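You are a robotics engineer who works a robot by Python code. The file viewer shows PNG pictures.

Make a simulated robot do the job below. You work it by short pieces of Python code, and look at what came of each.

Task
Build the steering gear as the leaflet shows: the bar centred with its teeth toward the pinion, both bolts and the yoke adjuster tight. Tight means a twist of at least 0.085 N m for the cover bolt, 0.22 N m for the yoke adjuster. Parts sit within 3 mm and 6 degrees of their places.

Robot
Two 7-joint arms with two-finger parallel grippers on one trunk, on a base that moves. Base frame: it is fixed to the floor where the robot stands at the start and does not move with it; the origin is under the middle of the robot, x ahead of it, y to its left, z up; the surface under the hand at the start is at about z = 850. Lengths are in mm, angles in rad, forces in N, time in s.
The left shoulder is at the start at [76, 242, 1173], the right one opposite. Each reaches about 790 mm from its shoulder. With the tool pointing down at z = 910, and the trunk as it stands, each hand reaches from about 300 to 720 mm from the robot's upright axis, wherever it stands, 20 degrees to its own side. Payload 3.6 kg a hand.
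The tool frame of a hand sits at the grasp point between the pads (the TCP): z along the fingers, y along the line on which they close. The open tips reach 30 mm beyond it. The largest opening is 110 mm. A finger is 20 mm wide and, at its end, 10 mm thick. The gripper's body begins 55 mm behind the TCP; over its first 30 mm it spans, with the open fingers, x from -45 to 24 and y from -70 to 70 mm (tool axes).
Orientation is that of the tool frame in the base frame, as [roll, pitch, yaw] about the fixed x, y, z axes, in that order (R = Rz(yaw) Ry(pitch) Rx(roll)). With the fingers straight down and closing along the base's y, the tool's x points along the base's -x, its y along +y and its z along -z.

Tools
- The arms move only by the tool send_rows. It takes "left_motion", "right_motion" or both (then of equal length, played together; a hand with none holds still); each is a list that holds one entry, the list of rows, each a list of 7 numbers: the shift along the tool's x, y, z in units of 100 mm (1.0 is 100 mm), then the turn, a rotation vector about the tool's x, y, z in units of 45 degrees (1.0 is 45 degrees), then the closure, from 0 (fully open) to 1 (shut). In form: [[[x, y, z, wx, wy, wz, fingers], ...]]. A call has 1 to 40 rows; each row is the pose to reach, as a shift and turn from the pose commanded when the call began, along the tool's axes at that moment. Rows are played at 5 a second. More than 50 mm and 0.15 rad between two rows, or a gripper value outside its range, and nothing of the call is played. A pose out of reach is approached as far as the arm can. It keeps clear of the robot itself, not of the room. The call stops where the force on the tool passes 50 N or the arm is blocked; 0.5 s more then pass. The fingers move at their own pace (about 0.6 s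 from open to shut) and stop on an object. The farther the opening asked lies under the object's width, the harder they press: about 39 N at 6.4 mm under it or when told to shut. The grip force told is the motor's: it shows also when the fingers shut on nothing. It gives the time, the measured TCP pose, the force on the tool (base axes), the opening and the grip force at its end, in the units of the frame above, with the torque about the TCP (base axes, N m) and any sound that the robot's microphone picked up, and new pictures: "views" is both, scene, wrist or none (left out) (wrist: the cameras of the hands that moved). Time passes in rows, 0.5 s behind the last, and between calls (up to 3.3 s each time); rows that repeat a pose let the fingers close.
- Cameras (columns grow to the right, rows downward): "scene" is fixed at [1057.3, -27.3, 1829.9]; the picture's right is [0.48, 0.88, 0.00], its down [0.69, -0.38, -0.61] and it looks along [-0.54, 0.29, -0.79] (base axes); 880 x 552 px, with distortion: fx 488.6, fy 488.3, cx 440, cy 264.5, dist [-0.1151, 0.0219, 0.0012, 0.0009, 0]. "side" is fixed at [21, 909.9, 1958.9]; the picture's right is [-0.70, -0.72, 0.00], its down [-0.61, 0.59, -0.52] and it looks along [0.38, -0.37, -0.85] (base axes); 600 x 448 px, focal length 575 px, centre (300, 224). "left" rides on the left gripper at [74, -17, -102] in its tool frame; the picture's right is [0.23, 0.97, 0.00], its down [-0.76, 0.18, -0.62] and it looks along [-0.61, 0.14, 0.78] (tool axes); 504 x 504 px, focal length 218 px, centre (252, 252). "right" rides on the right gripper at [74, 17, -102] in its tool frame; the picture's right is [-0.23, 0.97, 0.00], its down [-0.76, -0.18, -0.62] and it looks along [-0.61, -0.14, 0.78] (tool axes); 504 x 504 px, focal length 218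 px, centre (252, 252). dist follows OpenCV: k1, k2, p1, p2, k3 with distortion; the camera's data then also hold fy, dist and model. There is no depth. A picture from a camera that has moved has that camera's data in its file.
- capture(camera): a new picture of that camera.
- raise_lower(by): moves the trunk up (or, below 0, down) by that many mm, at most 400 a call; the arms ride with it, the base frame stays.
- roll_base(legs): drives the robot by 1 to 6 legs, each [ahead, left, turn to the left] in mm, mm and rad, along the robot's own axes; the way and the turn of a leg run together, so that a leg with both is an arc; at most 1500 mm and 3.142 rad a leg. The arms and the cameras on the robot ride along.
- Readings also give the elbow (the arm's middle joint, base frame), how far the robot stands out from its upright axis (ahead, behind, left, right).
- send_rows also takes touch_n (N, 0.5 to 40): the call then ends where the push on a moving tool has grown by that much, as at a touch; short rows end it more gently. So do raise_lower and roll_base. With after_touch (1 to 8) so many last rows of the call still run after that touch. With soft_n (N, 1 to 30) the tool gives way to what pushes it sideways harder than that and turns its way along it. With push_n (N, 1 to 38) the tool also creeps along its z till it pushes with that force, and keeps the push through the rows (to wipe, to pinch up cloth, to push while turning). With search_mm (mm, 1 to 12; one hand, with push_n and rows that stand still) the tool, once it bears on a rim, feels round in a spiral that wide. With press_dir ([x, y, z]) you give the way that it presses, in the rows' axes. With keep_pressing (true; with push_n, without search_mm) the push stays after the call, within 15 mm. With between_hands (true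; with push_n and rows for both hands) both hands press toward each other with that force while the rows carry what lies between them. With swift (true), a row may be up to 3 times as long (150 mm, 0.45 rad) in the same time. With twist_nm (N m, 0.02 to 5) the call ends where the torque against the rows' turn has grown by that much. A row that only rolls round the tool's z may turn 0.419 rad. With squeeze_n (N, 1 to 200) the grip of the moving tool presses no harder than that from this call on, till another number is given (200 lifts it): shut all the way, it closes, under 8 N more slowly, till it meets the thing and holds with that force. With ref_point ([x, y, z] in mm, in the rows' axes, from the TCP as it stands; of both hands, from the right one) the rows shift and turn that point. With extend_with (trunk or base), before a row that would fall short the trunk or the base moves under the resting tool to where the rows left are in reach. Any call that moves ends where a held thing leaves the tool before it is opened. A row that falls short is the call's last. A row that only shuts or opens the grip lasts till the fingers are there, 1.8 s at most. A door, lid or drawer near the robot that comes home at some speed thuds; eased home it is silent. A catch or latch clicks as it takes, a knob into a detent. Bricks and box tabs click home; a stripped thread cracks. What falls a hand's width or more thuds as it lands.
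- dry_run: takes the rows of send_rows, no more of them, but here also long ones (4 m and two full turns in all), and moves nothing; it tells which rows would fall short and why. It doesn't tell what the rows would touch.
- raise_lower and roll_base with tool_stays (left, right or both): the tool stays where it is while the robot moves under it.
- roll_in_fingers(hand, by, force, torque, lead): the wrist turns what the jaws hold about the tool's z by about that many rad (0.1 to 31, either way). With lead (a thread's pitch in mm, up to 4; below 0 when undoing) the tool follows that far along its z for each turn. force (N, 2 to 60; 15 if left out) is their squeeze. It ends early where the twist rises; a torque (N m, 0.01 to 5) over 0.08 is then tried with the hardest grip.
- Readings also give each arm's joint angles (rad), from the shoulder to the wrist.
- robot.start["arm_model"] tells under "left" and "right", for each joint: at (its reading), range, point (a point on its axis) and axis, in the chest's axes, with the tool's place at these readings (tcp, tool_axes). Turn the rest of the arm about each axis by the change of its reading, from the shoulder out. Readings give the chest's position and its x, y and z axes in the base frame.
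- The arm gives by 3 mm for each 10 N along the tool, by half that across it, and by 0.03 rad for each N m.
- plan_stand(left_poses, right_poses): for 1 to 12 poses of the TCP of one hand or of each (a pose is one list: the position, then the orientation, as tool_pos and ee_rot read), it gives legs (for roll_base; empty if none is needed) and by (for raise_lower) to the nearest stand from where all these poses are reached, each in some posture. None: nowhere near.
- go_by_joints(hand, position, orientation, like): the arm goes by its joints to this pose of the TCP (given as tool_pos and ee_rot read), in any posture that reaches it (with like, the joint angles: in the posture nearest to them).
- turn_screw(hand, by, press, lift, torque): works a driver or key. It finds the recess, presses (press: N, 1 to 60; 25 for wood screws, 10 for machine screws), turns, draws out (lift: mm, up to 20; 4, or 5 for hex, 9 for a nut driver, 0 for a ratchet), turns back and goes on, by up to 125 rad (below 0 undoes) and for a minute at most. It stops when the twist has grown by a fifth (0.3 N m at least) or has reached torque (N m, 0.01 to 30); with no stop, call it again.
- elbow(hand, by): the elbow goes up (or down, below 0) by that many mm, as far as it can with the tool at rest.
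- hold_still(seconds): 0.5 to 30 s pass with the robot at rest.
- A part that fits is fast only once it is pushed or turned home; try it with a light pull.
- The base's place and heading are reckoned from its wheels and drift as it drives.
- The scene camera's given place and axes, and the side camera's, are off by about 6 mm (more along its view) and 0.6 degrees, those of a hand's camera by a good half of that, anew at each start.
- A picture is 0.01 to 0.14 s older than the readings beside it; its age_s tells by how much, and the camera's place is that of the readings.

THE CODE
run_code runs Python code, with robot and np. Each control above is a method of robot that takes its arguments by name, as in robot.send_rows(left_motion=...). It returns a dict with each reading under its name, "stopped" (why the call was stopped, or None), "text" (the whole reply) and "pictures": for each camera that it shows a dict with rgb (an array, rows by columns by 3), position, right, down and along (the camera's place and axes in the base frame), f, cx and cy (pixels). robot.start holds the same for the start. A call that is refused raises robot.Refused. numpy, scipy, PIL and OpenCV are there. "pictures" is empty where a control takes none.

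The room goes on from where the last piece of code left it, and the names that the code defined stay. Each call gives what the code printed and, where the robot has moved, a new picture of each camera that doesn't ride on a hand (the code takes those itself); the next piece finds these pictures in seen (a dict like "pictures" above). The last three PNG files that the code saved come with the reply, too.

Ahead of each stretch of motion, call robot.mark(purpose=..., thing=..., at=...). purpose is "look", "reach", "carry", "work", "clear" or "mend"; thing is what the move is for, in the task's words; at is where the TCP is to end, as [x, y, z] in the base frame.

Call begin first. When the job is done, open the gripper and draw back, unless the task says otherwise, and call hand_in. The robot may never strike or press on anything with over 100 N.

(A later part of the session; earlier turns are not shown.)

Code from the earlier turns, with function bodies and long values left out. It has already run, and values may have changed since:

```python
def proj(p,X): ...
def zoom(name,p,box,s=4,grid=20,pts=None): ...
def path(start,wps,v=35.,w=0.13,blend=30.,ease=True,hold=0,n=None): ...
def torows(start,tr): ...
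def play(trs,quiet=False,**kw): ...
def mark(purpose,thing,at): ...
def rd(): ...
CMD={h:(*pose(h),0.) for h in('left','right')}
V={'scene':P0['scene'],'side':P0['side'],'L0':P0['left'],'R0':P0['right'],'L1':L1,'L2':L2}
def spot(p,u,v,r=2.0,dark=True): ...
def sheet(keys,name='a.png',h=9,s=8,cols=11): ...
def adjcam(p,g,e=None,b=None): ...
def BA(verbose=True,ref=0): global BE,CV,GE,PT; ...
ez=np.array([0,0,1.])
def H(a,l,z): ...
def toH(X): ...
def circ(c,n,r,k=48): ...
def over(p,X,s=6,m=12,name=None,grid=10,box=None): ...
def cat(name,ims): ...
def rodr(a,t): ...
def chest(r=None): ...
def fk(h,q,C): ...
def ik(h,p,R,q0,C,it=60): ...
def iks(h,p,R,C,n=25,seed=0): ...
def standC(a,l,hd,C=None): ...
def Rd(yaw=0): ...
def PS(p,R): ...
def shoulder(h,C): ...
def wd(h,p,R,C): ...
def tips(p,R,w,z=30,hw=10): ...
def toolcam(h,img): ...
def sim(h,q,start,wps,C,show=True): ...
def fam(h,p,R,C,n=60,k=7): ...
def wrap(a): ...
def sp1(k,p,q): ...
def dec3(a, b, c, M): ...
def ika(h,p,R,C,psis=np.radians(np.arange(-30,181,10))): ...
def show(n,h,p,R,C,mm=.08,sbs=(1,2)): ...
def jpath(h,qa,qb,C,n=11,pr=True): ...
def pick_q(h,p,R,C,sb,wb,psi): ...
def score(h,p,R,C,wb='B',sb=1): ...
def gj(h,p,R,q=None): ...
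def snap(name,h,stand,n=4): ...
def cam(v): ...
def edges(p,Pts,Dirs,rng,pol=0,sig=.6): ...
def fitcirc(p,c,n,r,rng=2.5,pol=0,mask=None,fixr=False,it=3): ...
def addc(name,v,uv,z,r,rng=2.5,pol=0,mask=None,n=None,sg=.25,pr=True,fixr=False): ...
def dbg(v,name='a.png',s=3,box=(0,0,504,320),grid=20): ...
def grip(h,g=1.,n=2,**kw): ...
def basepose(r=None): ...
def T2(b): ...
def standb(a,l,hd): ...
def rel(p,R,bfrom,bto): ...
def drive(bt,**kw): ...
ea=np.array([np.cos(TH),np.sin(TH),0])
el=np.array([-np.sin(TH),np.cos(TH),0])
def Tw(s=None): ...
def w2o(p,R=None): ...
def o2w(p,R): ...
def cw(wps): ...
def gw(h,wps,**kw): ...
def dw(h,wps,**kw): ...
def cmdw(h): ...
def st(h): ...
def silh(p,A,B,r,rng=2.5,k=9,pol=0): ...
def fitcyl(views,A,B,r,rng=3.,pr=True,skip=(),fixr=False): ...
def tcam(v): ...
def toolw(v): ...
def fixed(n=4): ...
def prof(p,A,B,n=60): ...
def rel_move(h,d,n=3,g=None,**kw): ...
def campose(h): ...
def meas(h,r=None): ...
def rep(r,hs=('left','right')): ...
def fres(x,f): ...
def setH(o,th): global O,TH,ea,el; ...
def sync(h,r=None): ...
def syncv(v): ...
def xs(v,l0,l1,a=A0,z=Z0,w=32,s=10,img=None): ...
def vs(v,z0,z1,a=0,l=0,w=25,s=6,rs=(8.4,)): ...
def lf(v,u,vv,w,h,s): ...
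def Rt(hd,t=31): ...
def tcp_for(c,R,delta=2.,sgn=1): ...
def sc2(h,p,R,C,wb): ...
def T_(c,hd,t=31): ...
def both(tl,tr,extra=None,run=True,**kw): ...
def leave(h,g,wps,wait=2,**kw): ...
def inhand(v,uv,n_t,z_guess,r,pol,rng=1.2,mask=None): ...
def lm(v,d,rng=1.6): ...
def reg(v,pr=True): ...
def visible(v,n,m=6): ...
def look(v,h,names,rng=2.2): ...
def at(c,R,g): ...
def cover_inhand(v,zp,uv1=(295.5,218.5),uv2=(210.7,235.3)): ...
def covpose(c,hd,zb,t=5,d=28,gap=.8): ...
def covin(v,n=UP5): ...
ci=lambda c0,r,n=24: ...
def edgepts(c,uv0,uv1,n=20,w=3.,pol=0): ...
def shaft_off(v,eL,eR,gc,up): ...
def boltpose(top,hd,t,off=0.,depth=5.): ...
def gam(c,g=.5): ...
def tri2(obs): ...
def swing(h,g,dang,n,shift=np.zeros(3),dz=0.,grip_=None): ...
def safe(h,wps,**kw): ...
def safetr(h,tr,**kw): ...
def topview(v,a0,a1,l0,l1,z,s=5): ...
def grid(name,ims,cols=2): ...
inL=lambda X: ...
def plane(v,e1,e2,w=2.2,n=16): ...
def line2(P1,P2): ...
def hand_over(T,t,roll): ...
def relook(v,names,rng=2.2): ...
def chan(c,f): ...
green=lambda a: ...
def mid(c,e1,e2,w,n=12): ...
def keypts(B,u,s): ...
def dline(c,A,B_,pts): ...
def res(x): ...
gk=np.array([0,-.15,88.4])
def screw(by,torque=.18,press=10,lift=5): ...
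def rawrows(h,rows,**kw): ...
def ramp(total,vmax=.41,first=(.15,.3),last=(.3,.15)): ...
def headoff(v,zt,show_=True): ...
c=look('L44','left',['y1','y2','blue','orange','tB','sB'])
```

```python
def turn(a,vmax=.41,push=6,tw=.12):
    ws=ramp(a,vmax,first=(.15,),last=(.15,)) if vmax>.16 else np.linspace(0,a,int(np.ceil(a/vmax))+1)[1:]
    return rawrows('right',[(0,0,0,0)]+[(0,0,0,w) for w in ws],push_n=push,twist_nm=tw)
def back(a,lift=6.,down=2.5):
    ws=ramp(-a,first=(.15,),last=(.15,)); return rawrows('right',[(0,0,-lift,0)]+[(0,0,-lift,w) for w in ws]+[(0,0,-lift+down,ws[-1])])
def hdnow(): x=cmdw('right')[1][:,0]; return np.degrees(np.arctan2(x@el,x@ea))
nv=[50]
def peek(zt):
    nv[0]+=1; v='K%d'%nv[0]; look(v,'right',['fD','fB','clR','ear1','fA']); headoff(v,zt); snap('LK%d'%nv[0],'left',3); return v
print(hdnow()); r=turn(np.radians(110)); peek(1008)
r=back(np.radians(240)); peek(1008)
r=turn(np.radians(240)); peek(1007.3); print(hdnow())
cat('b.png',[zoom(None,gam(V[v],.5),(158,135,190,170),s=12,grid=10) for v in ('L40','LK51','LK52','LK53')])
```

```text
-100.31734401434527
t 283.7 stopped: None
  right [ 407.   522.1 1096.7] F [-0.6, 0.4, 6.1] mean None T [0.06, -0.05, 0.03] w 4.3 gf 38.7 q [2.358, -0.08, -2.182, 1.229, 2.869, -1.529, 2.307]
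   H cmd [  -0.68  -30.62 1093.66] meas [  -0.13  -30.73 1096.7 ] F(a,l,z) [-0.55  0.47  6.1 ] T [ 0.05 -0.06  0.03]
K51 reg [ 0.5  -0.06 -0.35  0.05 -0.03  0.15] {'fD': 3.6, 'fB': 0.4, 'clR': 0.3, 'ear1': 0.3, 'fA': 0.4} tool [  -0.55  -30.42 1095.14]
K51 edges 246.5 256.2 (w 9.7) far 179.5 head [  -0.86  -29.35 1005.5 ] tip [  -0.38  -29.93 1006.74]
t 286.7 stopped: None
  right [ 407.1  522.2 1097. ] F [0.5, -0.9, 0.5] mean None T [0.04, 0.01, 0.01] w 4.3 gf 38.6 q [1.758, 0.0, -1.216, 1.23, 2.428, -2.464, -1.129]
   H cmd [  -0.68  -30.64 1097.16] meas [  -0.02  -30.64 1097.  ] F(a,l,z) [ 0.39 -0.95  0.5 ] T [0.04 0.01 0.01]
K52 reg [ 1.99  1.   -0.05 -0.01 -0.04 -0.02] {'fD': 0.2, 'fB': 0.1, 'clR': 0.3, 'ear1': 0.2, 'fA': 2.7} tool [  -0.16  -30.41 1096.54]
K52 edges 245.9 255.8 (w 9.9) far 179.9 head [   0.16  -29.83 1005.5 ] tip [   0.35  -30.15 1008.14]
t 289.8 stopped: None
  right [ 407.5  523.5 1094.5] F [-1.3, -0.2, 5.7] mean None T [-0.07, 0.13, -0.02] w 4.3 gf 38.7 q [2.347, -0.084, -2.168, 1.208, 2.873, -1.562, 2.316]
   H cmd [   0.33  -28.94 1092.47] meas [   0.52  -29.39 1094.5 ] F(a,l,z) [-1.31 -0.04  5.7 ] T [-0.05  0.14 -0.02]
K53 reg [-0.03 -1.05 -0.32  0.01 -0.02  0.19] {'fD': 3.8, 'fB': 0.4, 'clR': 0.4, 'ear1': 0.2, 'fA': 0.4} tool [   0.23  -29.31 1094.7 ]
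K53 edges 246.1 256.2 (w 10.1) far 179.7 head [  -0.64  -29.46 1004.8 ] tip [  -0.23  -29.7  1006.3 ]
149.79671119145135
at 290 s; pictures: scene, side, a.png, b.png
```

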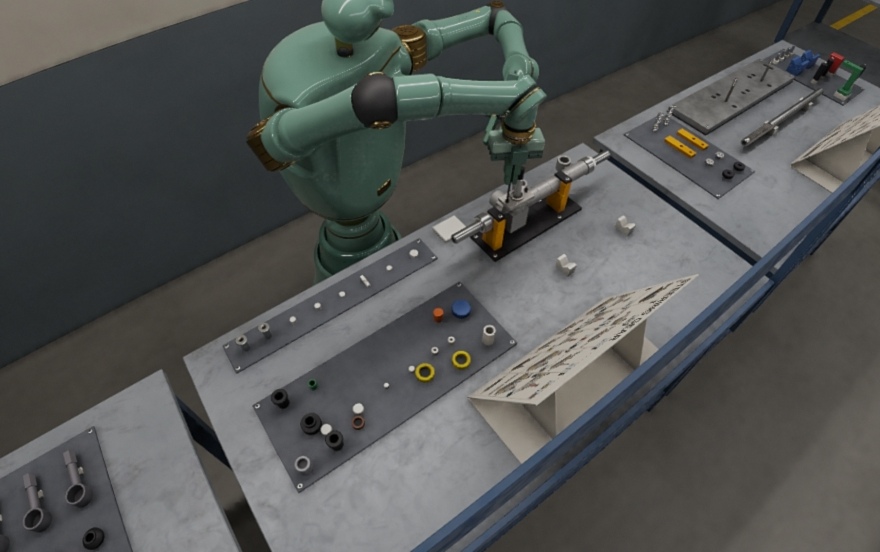

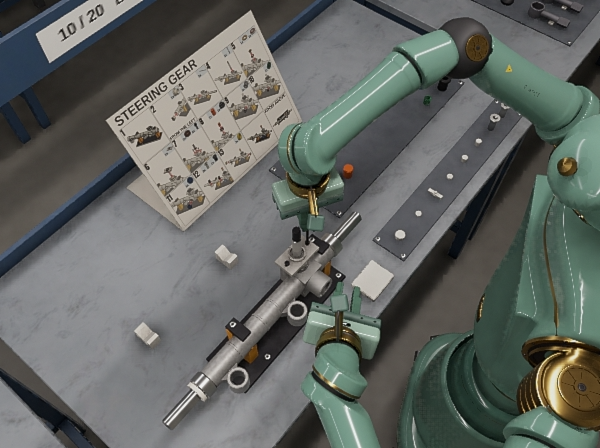

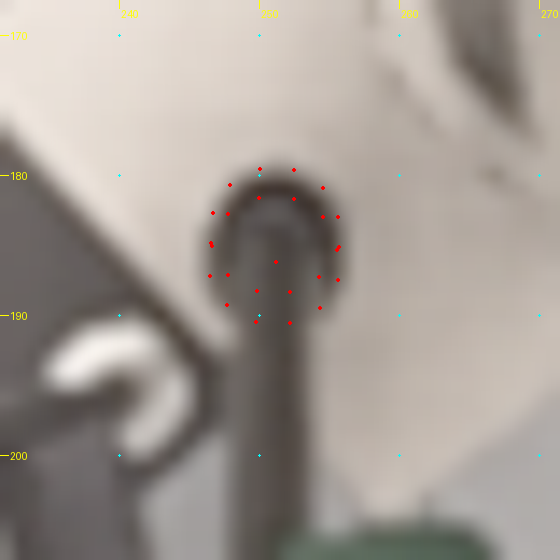

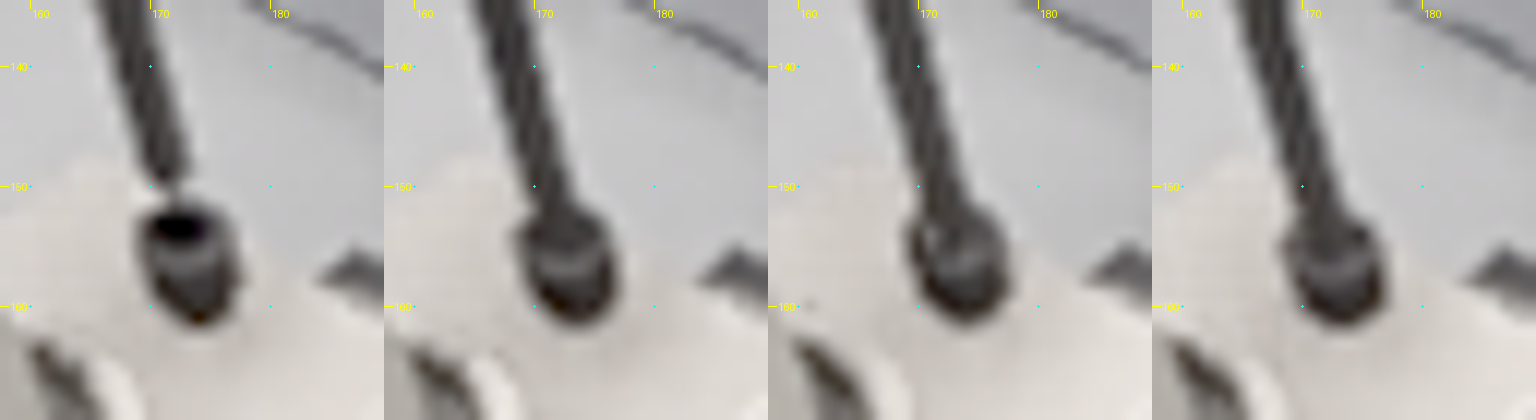

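```python
names=[]
for i in range(3):
    r=back(np.radians(240),lift=6.5,down=2.5)
    r=turn(np.radians(240),vmax=.3,push=8,tw=.11); v=peek(1006.6-.66*i); names.append('L'+v); print(hdnow())
    if r['stopped']: print(r['text'][-400:]); break
cat('b.png',[zoom(None,gam(V[v],.5),(158,135,190,170),s=12,grid=10) for v in ['LK53']+names])
```

```text
t 292.9 stopped: None
  right [ 407.2  521.9 1098.1] F [-0.5, -1.1, 3.8] mean None T [-0.1, 0.04, -0.01] w 4.3 gf 38.6 q [1.751, -0.009, -1.208, 1.215, 2.435, -2.485, -1.124]
   H cmd [   0.35  -28.92 1096.47] meas [   0.05  -30.95 1098.1 ] F(a,l,z) [-0.63 -1.03  3.8 ] T [-0.09  0.05 -0.01]
t 296.6 stopped: stopped in row 16 (right hand): the torque grew by the amount asked; the commanded pose is now the measured one
  right [ 406.8  522.1 1094.5] F [-1.7, 1.2, -0.2] mean None T [0.1, 0.06, -0.01] w 4.3 gf 38.8 q [2.3, -0.042, -2.091, 1.23, 2.789, -1.587, 2.128]
   H cmd [   0.19  -30.98 1093.59] meas [  -0.32  -30.71 1094.5 ] F(a,l,z) [-1.54  1.4  -0.2 ] T [ 0.11  0.05 -0.01]
K54 reg [ 0.35  0.08 -0.38  0.04  0.05  0.06] {'fD': 2.6, 'fB': 0.1, 'clR': 0.2, 'ear1': 0.1, 'fA': 0.4} tool [   0.31  -30.84 1092.23]
K54 edges 246.1 256.2 (w 10.2) far 180.0 head [  -1.11  -29.59 1004.1 ] tip [  -0.36  -29.95 1003.84]
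163.9181174429828
e tool's z of: [0.873, -6.109]
trunk travel left (down, up): [-292.0, 471.0]
robot x, y, heading: [-39.1, 265.3, 0.458]
stands out: [566.0, 295.0, 602.0, 304.0]
chest position: [13.7, 292.3, 1178.9]
chest axes: [[0.8845, 0.4399, -0.1556], [-0.4453, 0.8954, 0.0], [0.1393, 0.0692, 0.9878]]
stopped in row 16 (right hand): the torque grew by the amount asked; the commanded pose is now the measured one
at 297 s; pictures: scene, side, a.png, b.png
```

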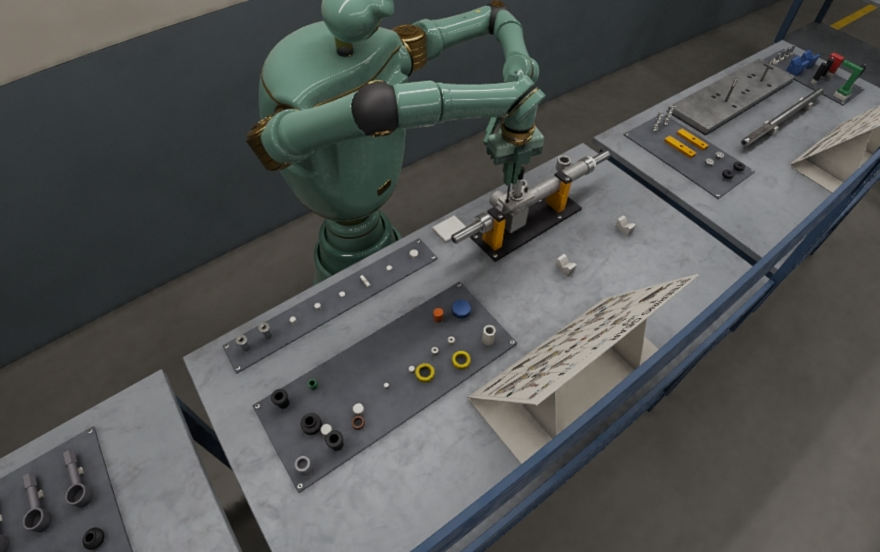

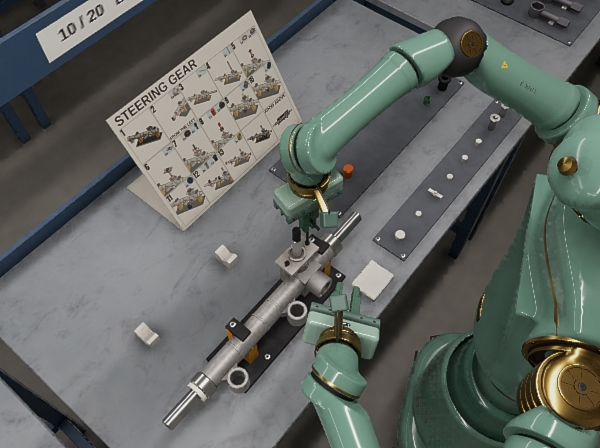

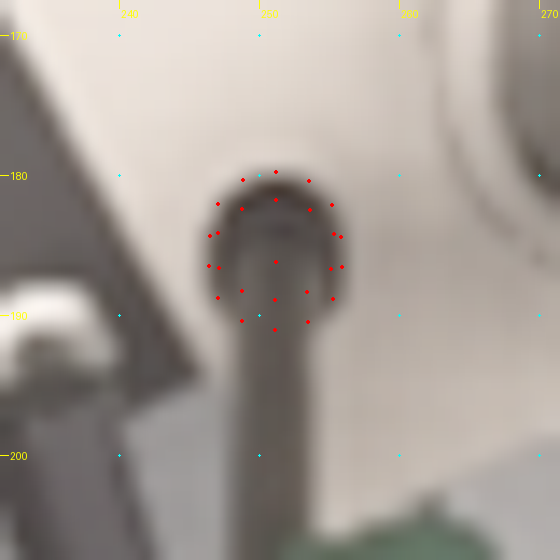

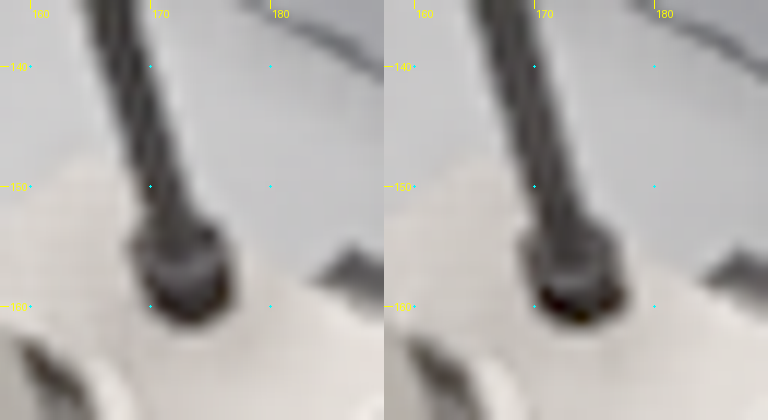

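```python
h0=hdnow()
r=rawrows('right',[(0,0,0,0)]*3+[(0,0,0,w) for w in np.arange(1,19)*.035],push_n=10,twist_nm=.17); print(h0-hdnow(),r['right_torque'],[l for l in r['text'].split('\n') if 'sound' in l or 'heard' in l or 'crack' in l])
v=peek(1006.4); cat('b.png',[zoom(None,gam(V[v_],.5),(158,135,190,170),s=12,grid=10) for v_ in ['LK54','L'+v]])
```

```text
t 299.0 stopped: stopped in row 10 (right hand): the torque grew by the amount asked; the commanded pose is now the measured one
  right [ 406.4  522.6 1095.6] F [-0.9, -0.1, 1.2] mean None T [-0.02, -0.02, 0.03] w 4.3 gf 38.7 q [2.323, -0.054, -2.124, 1.234, 2.813, -1.559, 2.271]
   H cmd [  -1.14  -30.02 1094.33] meas [  -0.67  -30.17 1095.6 ] F(a,l,z) [-0.91  0.01  1.2 ] T [-0.02 -0.02  0.03]
9.636331004236922 [-0.02, -0.02, 0.03] []
K55 reg [ 1.46 -0.33  0.23 -0.03  0.01  0.01] {'fD': 2.3, 'fB': 0.6, 'clR': 0.2, 'ear1': 0.5, 'fA': 0.3} tool [  -0.2   -30.4  1093.31]
K55 edges 245.8 256.0 (w 10.3) far 180.2 head [  -0.77  -29.81 1003.9 ] tip [  -0.41  -29.74 1004.91]
at 299 s; pictures: scene, side, a.png, b.png
```

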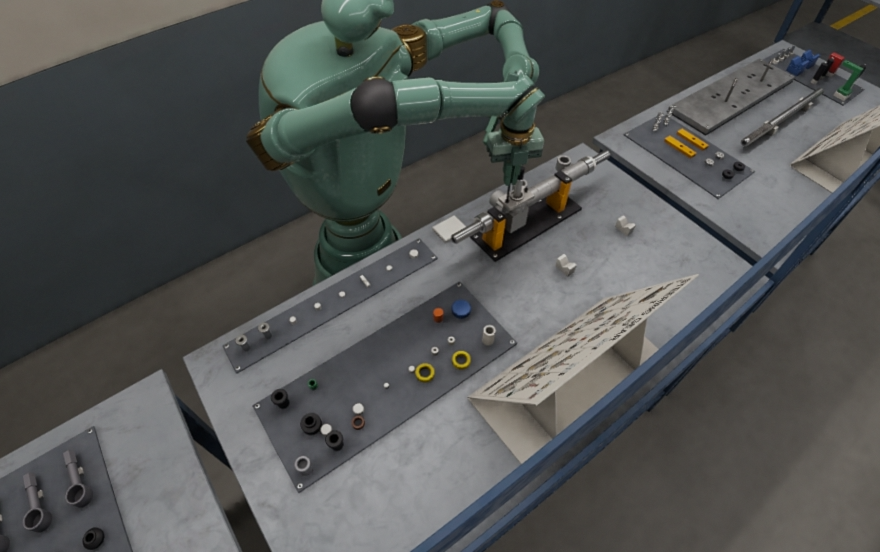

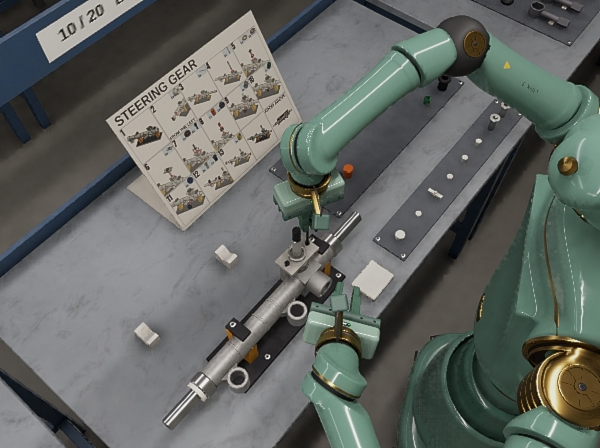

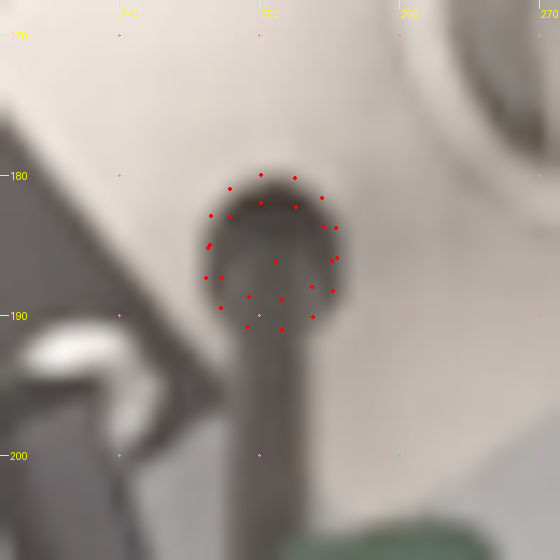

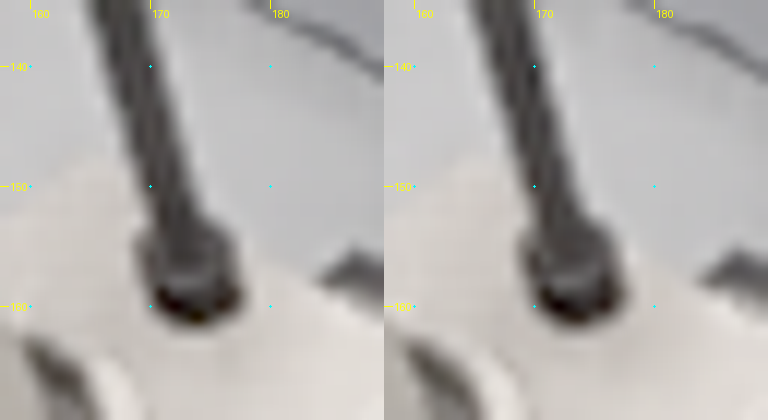

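```python
p,R=cmdw('right')[:2]; h0=hdnow()-360
tips=[(H(0,-30,1018),h0),(H(-14,-26,1040),h0+10),(H(-28,0,1046),h0+35),(H(-14,27,1040),h0+60),(H(0,30,1019),h0+72)]
wps=[(at(t,Rt(hd,0),gk),Rt(hd,0),1) for t,hd in tips]
mark('carry','hex key',at(H(0,30,1010),Rt(90,0),gk))
tr=path(CMD['right'],cw(wps),v=16,w=.14,blend=14)
Rs=[Rt(hd,0) for hd in np.linspace(h0+72,88,11)[1:]]
t=robot.dry_run(right_motion=[torows(CMD['right'],tr+cw([(wps[-1][0],R_,1) for R_ in Rs]+[(wps[-1][0]-ez*14,Rt(hd,0),1) for hd in np.linspace(88,-212,11)]))])['text']; print(len(tr),t)
if 'every row' in t:
    r=play({'right':tr}); st('right')
    ws=ramp(-np.radians(88-(h0+72)),first=(.2,),last=(.15,)); r=rawrows('right',[(0,0,0,w) for w in ws]+[(0,0,5,ws[-1])]); print(hdnow())
    v=peek(1010); look('L'+v,'left',['y1','y2','blue','orange','tB','sB']); c=cam('L'+v)
    zoom('b.png',gam(c,.55),(105,150,155,205),s=14,grid=10,pts=proj(c,np.array([H(0,30,z) for z in range(1000,1025,2)])))
```

```text
13 every row is in reach
t 302.0 stopped: None
  right [ 403.   583.  1106.4] F [0.4, 0.6, 0.3] mean None T [0.0, 0.02, 0.0] w 4.3 gf 39.3 q [1.988, -0.23, -1.571, 0.787, 2.519, -2.112, 1.3]
   H cmd [  -0.11   30.1  1107.4 ] meas [   2.36   30.25 1106.4 ] F(a,l,z) [0.47 0.55 0.3 ] T [0.   0.02 0.  ]
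t 304.8 stopped: None
  right [ 402.8  581.5 1102.6] F [-0.5, -0.4, -0.5] mean None T [0.02, 0.01, -0.03] w 4.3 gf 38.7 q [1.796, -0.255, -1.173, 0.812, 2.279, -2.426, -2.347]
   H cmd [  -0.11   30.1  1102.4 ] meas [   2.     28.78 1102.6 ] F(a,l,z) [-0.54 -0.34 -0.5 ] T [ 0.02  0.01 -0.03]
87.99999999999994
K56 reg [ 0.54  0.37  0.36  0.11 -0.11 -0.26] {'fD': 0.6, 'fB': 0.3, 'clR': 1.3, 'ear1': 1.1, 'fA': 1.5} tool [   0.33   29.56 1100.93]
K56 edges 244.8 254.2 (w 9.4) far 176.9 head [  -0.6    31.67 1007.5 ] tip [   0.45   29.52 1012.53]
LK56 reg [-0.82  0.85 -0.08  0.1  -0.03 -0.09] {'y1': 0.1, 'y2': 0.3, 'blue': 0.2, 'orange': 0.2, 'tB': 0.3, 'sB': 0.3} tool [-143.14   46.94 1076.42]
at 305 s; pictures: scene, side, a.png, b.png
```

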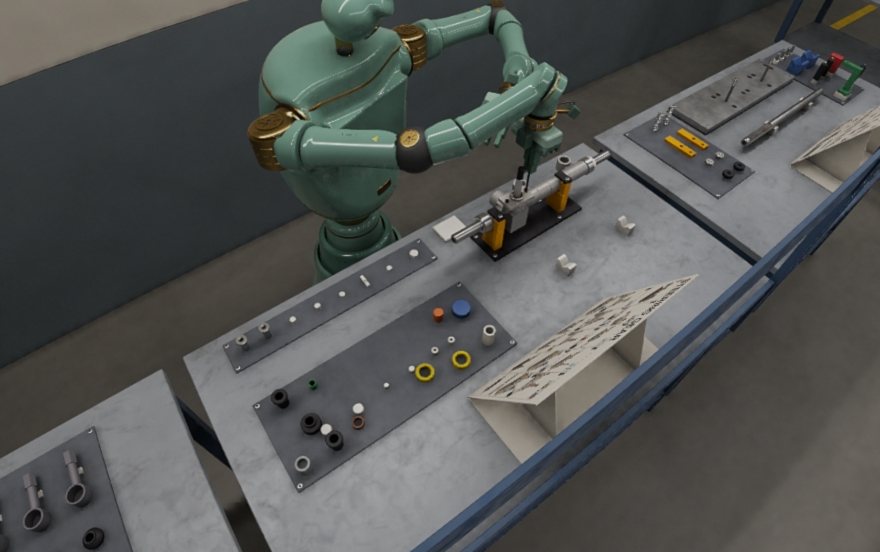

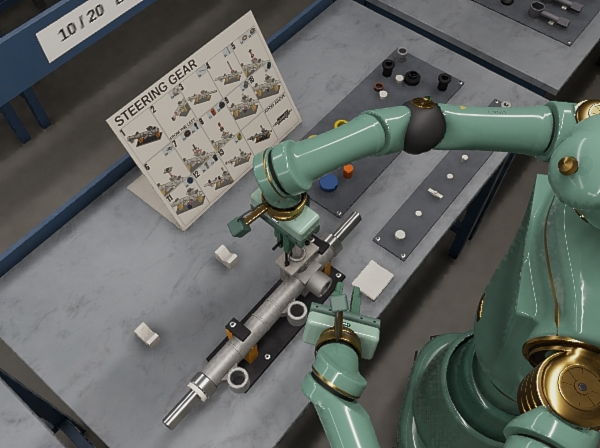

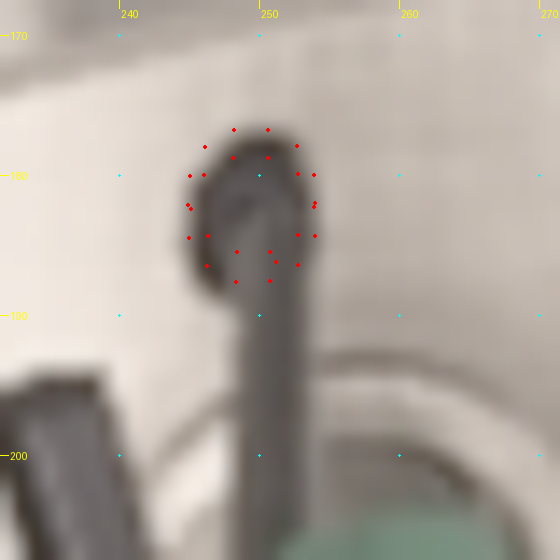

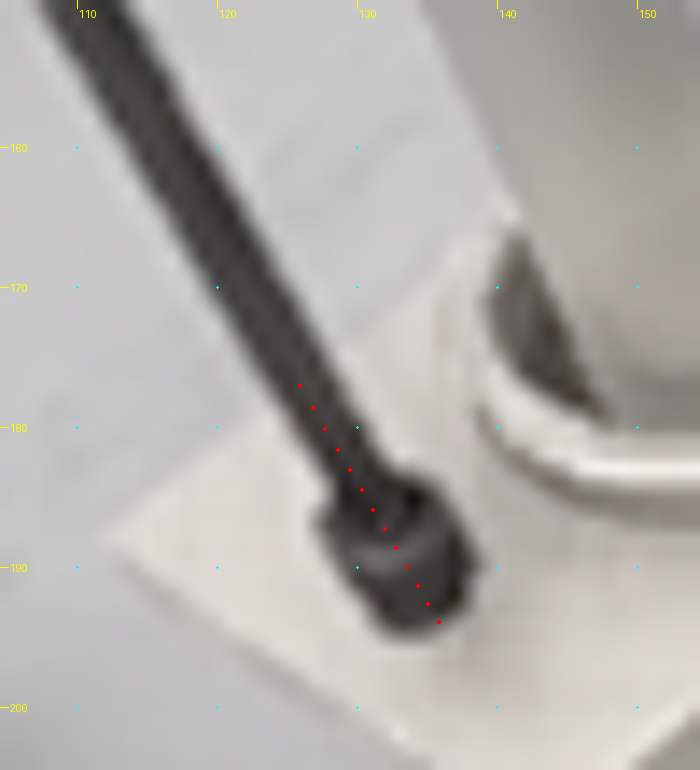

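```python
mark('work','cover bolt',at(H(0,30,1005),Rt(90,0),gk))
R=cmdw('right')[1]; d=R.T@(-1.45*ea+.3*el)
r=rawrows('right',[(d[0],d[1],.8,0),(d[0],d[1],1.2,0)])
r=rawrows('right',[(0,0,0,w) for w in np.r_[0,0,0,np.arange(1,5)*.15]],push_n=6,twist_nm=.15)
v=peek(1010); zoom('b.png',gam(V['L'+v],.55),(105,150,155,205),s=14,grid=10); print(hdnow())
```

```text
t 305.4 stopped: None
  right [ 399.8  582.8 1101.5] F [0.6, 0.1, 1.3] mean None T [0.06, 0.0, 0.01] w 4.3 gf 38.4 q [1.794, -0.253, -1.175, 0.82, 2.279, -2.424, -2.34]
   H cmd [  -1.56   30.4  1101.2 ] meas [  -0.84   30.39 1101.5 ] F(a,l,z) [0.61 0.03 1.3 ] T [ 0.06 -0.01  0.01]
t 307.3 stopped: None
  right [ 399.8  581.6 1100.9] F [1.1, 0.5, 6.4] mean None T [0.08, -0.07, 0.03] w 4.3 gf 38.5 q [1.843, -0.234, -1.29, 0.829, 2.328, -2.313, -1.813]
   H cmd [  -1.4    29.54 1097.6 ] meas [  -0.97   29.2  1100.9 ] F(a,l,z) [1.15 0.36 6.4 ] T [ 0.07 -0.08  0.03]
K57 reg [ 0.96  0.36  0.11 -0.   -0.05  0.07] {'fD': 0.1, 'fB': 0.3, 'clR': 0.5, 'ear1': 0.2, 'fA': 1.1} tool [  -0.71   30.04 1099.48]
K57 edges 246.9 256.0 (w 9.2) far 177.1 head [   1.37   31.64 1007.5 ] tip [  -0.39   30.39 1011.08]
53.93595148924643
at 307 s; pictures: scene, side, a.png, b.png
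```

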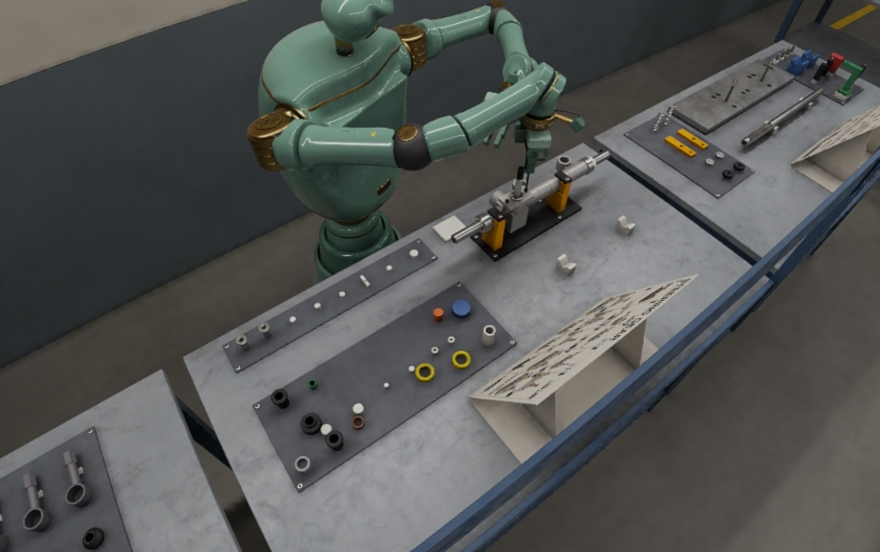

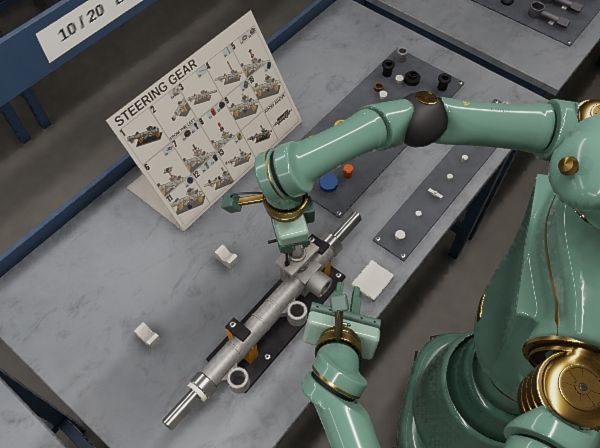

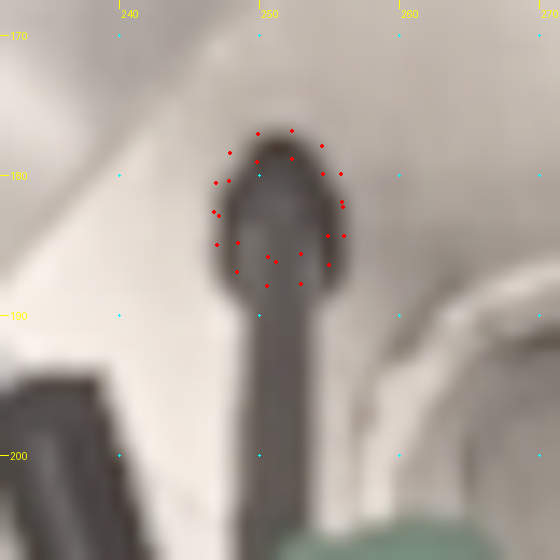

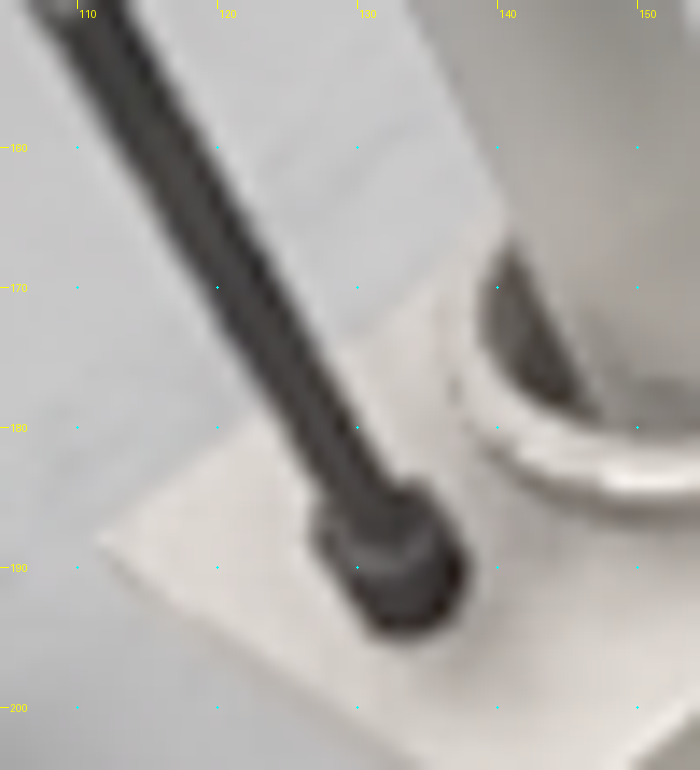

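```python
r=rawrows('right',[(.3,.25,0,w) for w in np.r_[0,np.arange(1,9)*.14]],push_n=6,twist_nm=.15)
v=peek(1010); zoom('b.png',gam(V['L'+v],.55),(105,150,155,205),s=14,grid=10); print(hdnow())
```

```text
t 309.7 stopped: None
  right [ 399.3  581.3 1097.5] F [-0.1, 1.8, 5.4] mean None T [0.19, 0.01, -0.02] w 4.3 gf 38.6 q [1.934, -0.209, -1.501, 0.838, 2.442, -2.129, -0.801]
   H cmd [  -1.3    28.44 1095.03] meas [  -1.5    28.96 1097.5 ] F(a,l,z) [0.12 1.8  5.4 ] T [ 0.19 -0.01 -0.02]
K58 reg [ 1.09  0.68  0.13 -0.03  0.05 -0.04] {'fD': 0.2, 'fB': 0.1, 'clR': 0.3, 'ear1': 0.2, 'fA': 1.5} tool [   0.11   29.18 1097.05]
K58 edges 246.0 255.9 (w 9.9) far 179.1 head [   1.2    29.61 1007.5 ] tip [   0.08   29.83 1008.65]
-10.657201716268265
at 310 s; pictures: scene, side, a.png, b.png
```

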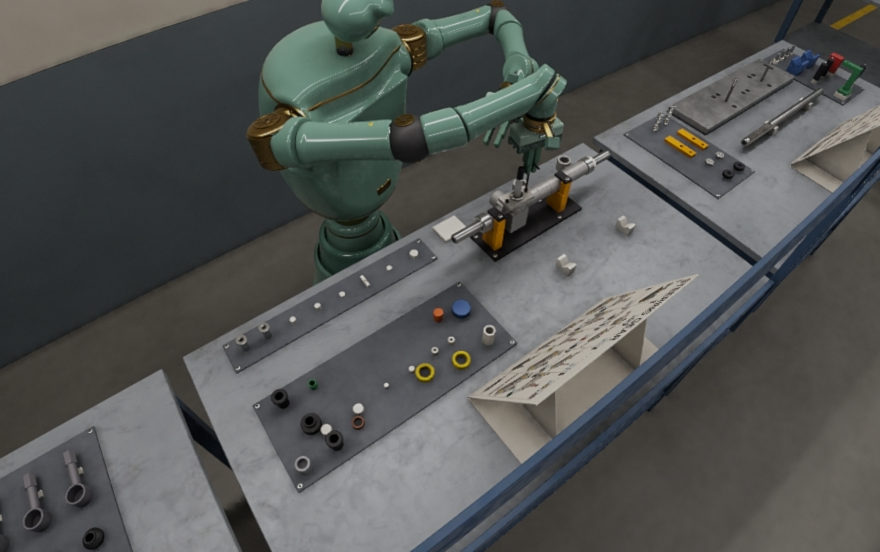

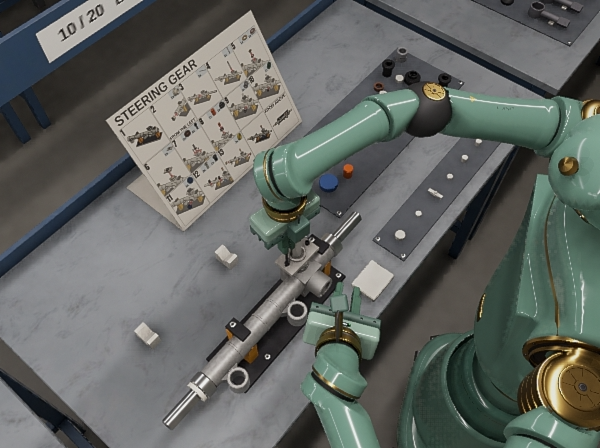

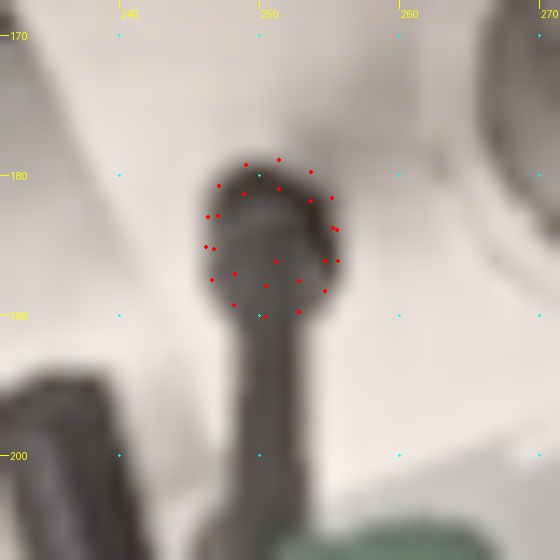

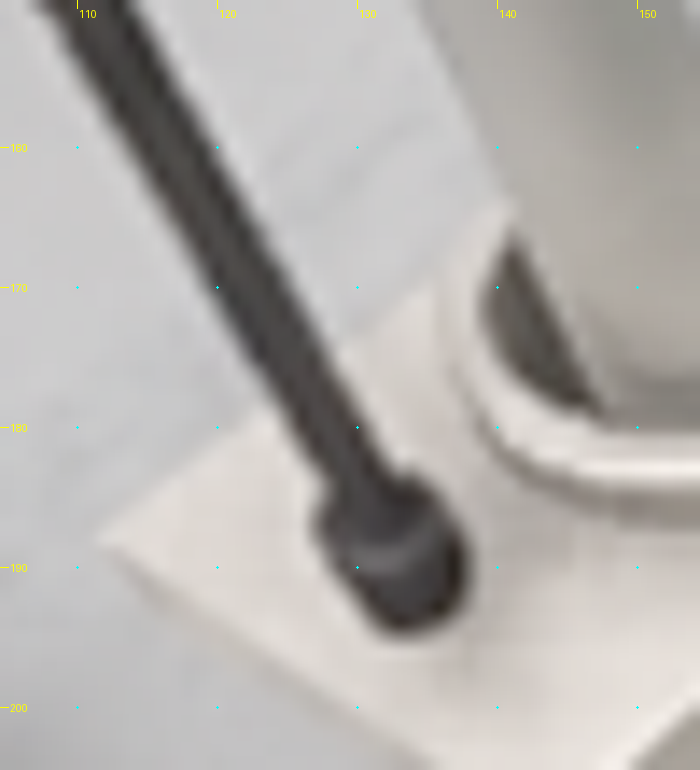

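```python
def turn(a,vmax=.41,push=6,tw=.12,sh=(0,0),slow=2):
    first=tuple([.13]*slow); ws=ramp(a,vmax,first=first,last=(.15,))
    return rawrows('right',[(sh[0],sh[1],0,0)]*2+[(sh[0],sh[1],0,w) for w in ws],push_n=push,twist_nm=tw)
R=cmdw('right')[1]; d=R.T@(.5*el)
r=turn(np.radians(199),sh=d[:2],slow=1); peek(1009.5); names=[]
if not r['stopped']:
    r=back(np.radians(302),lift=7,down=1.5); v=peek(1010.5); names.append(v)
    r=turn(np.radians(302),vmax=.41); v=peek(1009); names.append(v); print(hdnow())
cat('b.png',[zoom(None,gam(V['L'+v],.55),(115,165,150,205),s=12,grid=10) for v in ['K58']+names])
cat('a.png',[zoom(None,gam(V[v],.55),(235,170,268,205),s=12,grid=10) for v in ['K58']+names])
```

```text
t 312.5 stopped: None
  right [ 401.4  582.4 1097. ] F [-1.3, -0.5, 4.9] mean None T [-0.05, 0.12, 0.01] w 4.3 gf 38.6 q [2.189, -0.279, -2.073, 0.805, 2.887, -1.789, 2.358]
   H cmd [   0.19   30.19 1094.66] meas [   0.7    29.83 1097.  ] F(a,l,z) [-1.35 -0.34  4.9 ] T [-0.04  0.13  0.01]
K59 reg [ 0.29  0.09  0.12 -0.16  0.05  0.12] {'fD': 1.4, 'fB': 0.3, 'clR': 0.4, 'ear1': 0.1, 'fA': 0.2} tool [  -0.01   30.45 1096.43]
K59 edges 246.5 256.2 (w 9.8) far 180.0 head [  -0.71   30.41 1007.  ] tip [  -0.48   30.05 1008.03]
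t 316.2 stopped: None
  right [ 402.2  582.1 1100.2] F [0.7, -0.3, -0.1] mean None T [0.02, 0.04, 0.0] w 4.3 gf 39.5 q [1.799, -0.255, -1.175, 0.815, 2.283, -2.426, -2.419]
   H cmd [   0.22   30.19 1100.16] meas [   1.47   29.44 1100.2 ] F(a,l,z) [ 0.66 -0.38 -0.1 ] T [0.02 0.04 0.  ]
K60 reg [ 0.22 -0.59 -1.07  0.08 -0.12 -0.06] {'fD': 0.9, 'fB': 0.2, 'clR': 1.8, 'ear1': 0.7, 'fA': 0.4} tool [  -0.45   30.18 1097.62]
K60 edges 245.9 255.3 (w 9.4) far 177.8 head [  -0.42   32.63 1008.  ] tip [  -0.3    30.24 1009.22]
t 320.2 stopped: None
  right [ 400.5  581.4 1096.3] F [-0.4, 0.7, 6.2] mean None T [0.04, 0.01, 0.03] w 4.3 gf 39.3 q [2.206, -0.267, -2.075, 0.843, 2.875, -1.754, 2.356]
   H cmd [  -1.46   29.12 1093.08] meas [  -0.3    28.93 1096.3 ] F(a,l,z) [-0.31  0.74  6.2 ] T [0.04 0.01 0.03]
K61 reg [ 1.88  0.62  0.26 -0.02  0.   -0.02] {'fD': 2.6, 'fB': 0.1, 'clR': 0.4, 'ear1': 0.2, 'fA': 0.2} tool [  -0.74   29.64 1095.08]
K61 edges 246.4 256.2 (w 9.9) far 179.9 head [  -1.06   30.64 1006.5 ] tip [  -0.56   30.09 1006.69]
150.5243799848864
at 320 s; pictures: scene, side, b.png, a.png
```

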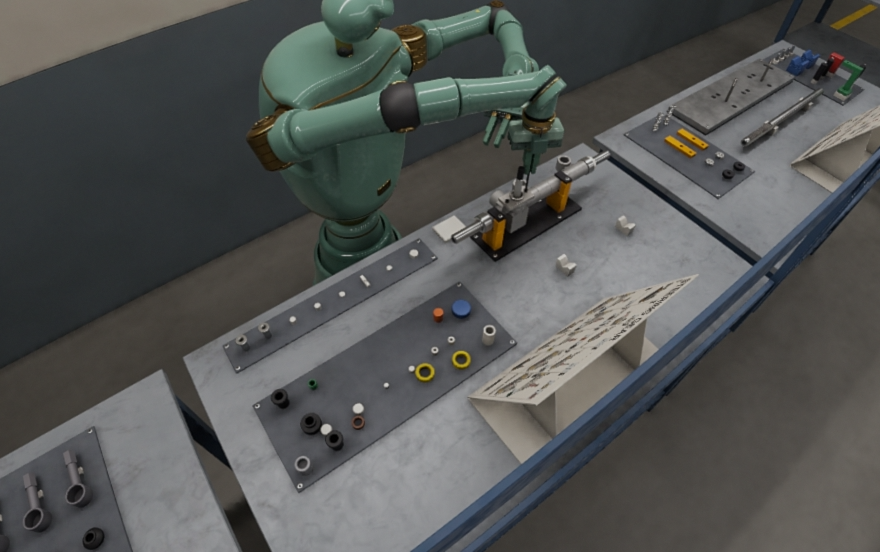

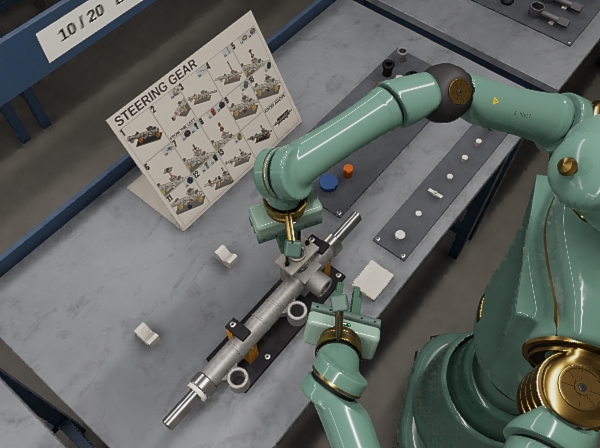

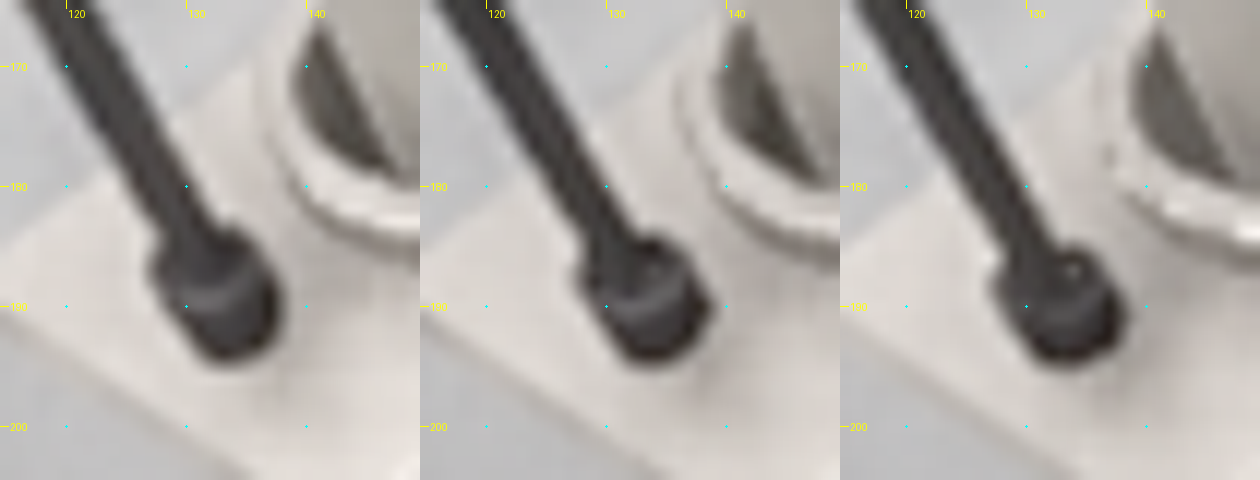

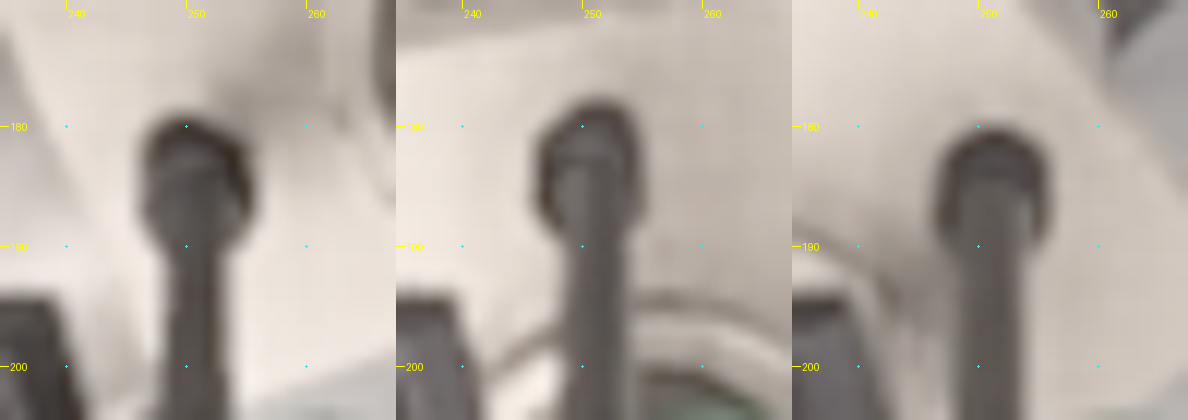

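```python
names=[]
for i in range(3):
    r=back(np.radians(300),lift=7.5,down=1.5)
    r=turn(np.radians(300),vmax=.3,push=8,tw=.11); v=peek(1008-.8*i); names.append(v); print(hdnow())
    if r['stopped']: break
print([l for l in r['text'].split('\n') if 'allow' in l])
cat('b.png',[zoom(None,gam(V['L'+v],.55),(115,165,150,205),s=12,grid=10) for v in ['K61']+names])
```

```text
t 324.0 stopped: None
  right [ 401.1  582.9 1100.8] F [0.6, -0.6, -0.3] mean None T [-0.02, -0.05, -0.02] w 4.3 gf 38.7 q [1.798, -0.262, -1.169, 0.803, 2.276, -2.428, -2.393]
   H cmd [  -1.49   29.08 1099.08] meas [   0.46   30.36 1100.8 ] F(a,l,z) [ 0.52 -0.67 -0.3 ] T [-0.03 -0.05 -0.02]
t 328.9 stopped: None
  right [ 400.6  581.6 1095.7] F [-1.8, 0.2, 6.5] mean None T [-0.02, 0.15, -0.02] w 4.3 gf 39.1 q [2.197, -0.278, -2.082, 0.82, 2.887, -1.77, 2.353]
   H cmd [  -0.28   29.18 1093.26] meas [  -0.18   29.12 1095.7 ] F(a,l,z) [-1.76  0.42  6.5 ] T [-0.    0.15 -0.02]
K62 reg [ 0.72  0.63 -1.3   0.02  0.11 -0.  ] {'fD': 5.3, 'fB': 0.2, 'clR': 0.3, 'ear1': 0.2, 'fA': 0.2} tool [  -0.41   30.18 1094.58]
K62 edges 246.6 256.3 (w 9.7) far 180.0 head [  -0.86   30.53 1005.5 ] tip [  -0.63   30.09 1006.18]
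150.59412663990307
t 332.5 stopped: None
  right [ 401.3  582.2 1100. ] F [-0.8, -0.5, 2.0] mean None T [0.0, -0.01, 0.01] w 4.3 gf 39.4 q [1.772, -0.269, -1.122, 0.81, 2.244, -2.468, -2.37]
   H cmd [  -0.29   29.17 1099.26] meas [   0.58   29.64 1100.  ] F(a,l,z) [-0.85 -0.4   2.  ] T [-0.   -0.01  0.01]
t 337.3 stopped: None
  right [ 400.7  581.1 1094.7] F [-0.9, 1.1, 8.4] mean None T [-0.05, 0.07, 0.03] w 4.3 gf 39.0 q [2.194, -0.272, -2.079, 0.827, 2.88, -1.765, 2.363]
   H cmd [  -0.24   28.98 1091.58] meas [  -0.13   28.61 1094.7 ] F(a,l,z) [-0.76  1.2   8.4 ] T [-0.04  0.08  0.03]
K63 reg [ 0.77  0.33 -1.15 -0.07  0.    0.14] {'fD': 1.5, 'fB': 0.2, 'clR': 0.4, 'ear1': 0.1, 'fA': 0.4} tool [   0.13   29.85 1094.08]
K63 edges 246.7 256.2 (w 9.5) far 180.1 head [  -0.5    30.41 1004.7 ] tip [  -0.42   30.02 1005.68]
149.87987377858127
t 340.9 stopped: None
  right [ 401.5  581.1 1098.6] F [0.5, -0.7, -1.4] mean None T [0.02, 0.02, -0.04] w 4.3 gf 39.0 q [1.772, -0.262, -1.129, 0.817, 2.255, -2.461, -2.372]
   H cmd [  -0.21   28.95 1097.58] meas [   0.67   28.52 1098.6 ] F(a,l,z) [ 0.41 -0.76 -1.4 ] T [ 0.02  0.02 -0.04]
t 344.8 stopped: stopped in row 18 (right hand): the torque grew by the amount asked; the commanded pose is now the measured one
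  right [ 401.4  581.3 1093.8] F [-0.2, 0.1, 1.6] mean None T [0.01, -0.03, -0.05] w 4.3 gf 38.9 q [2.059, -0.222, -1.772, 0.831, 2.623, -1.939, 0.85]
   H cmd [  -0.12   29.54 1092.28] meas [   0.59   28.73 1093.8 ] F(a,l,z) [-0.19  0.12  1.6 ] T [ 0.01 -0.03 -0.05]
K64 reg [ 0.32 -0.7   1.36 -0.02 -0.11  0.02] {'fD': 0.5, 'fB': 0.1, 'clR': 0.1, 'ear1': 0.0, 'fA': 0.2} tool [  -0.41   29.58 1093.45]
K64 edges 246.5 256.2 (w 9.7) far 180.1 head [  -0.48   29.44 1003.9 ] tip [  -0.22   29.6  1005.05]
-113.51266968963176
["right joints allow a turn about the tool's z of: [2.269, -4.363]"]
at 345 s; pictures: scene, side, a.png, b.png
```

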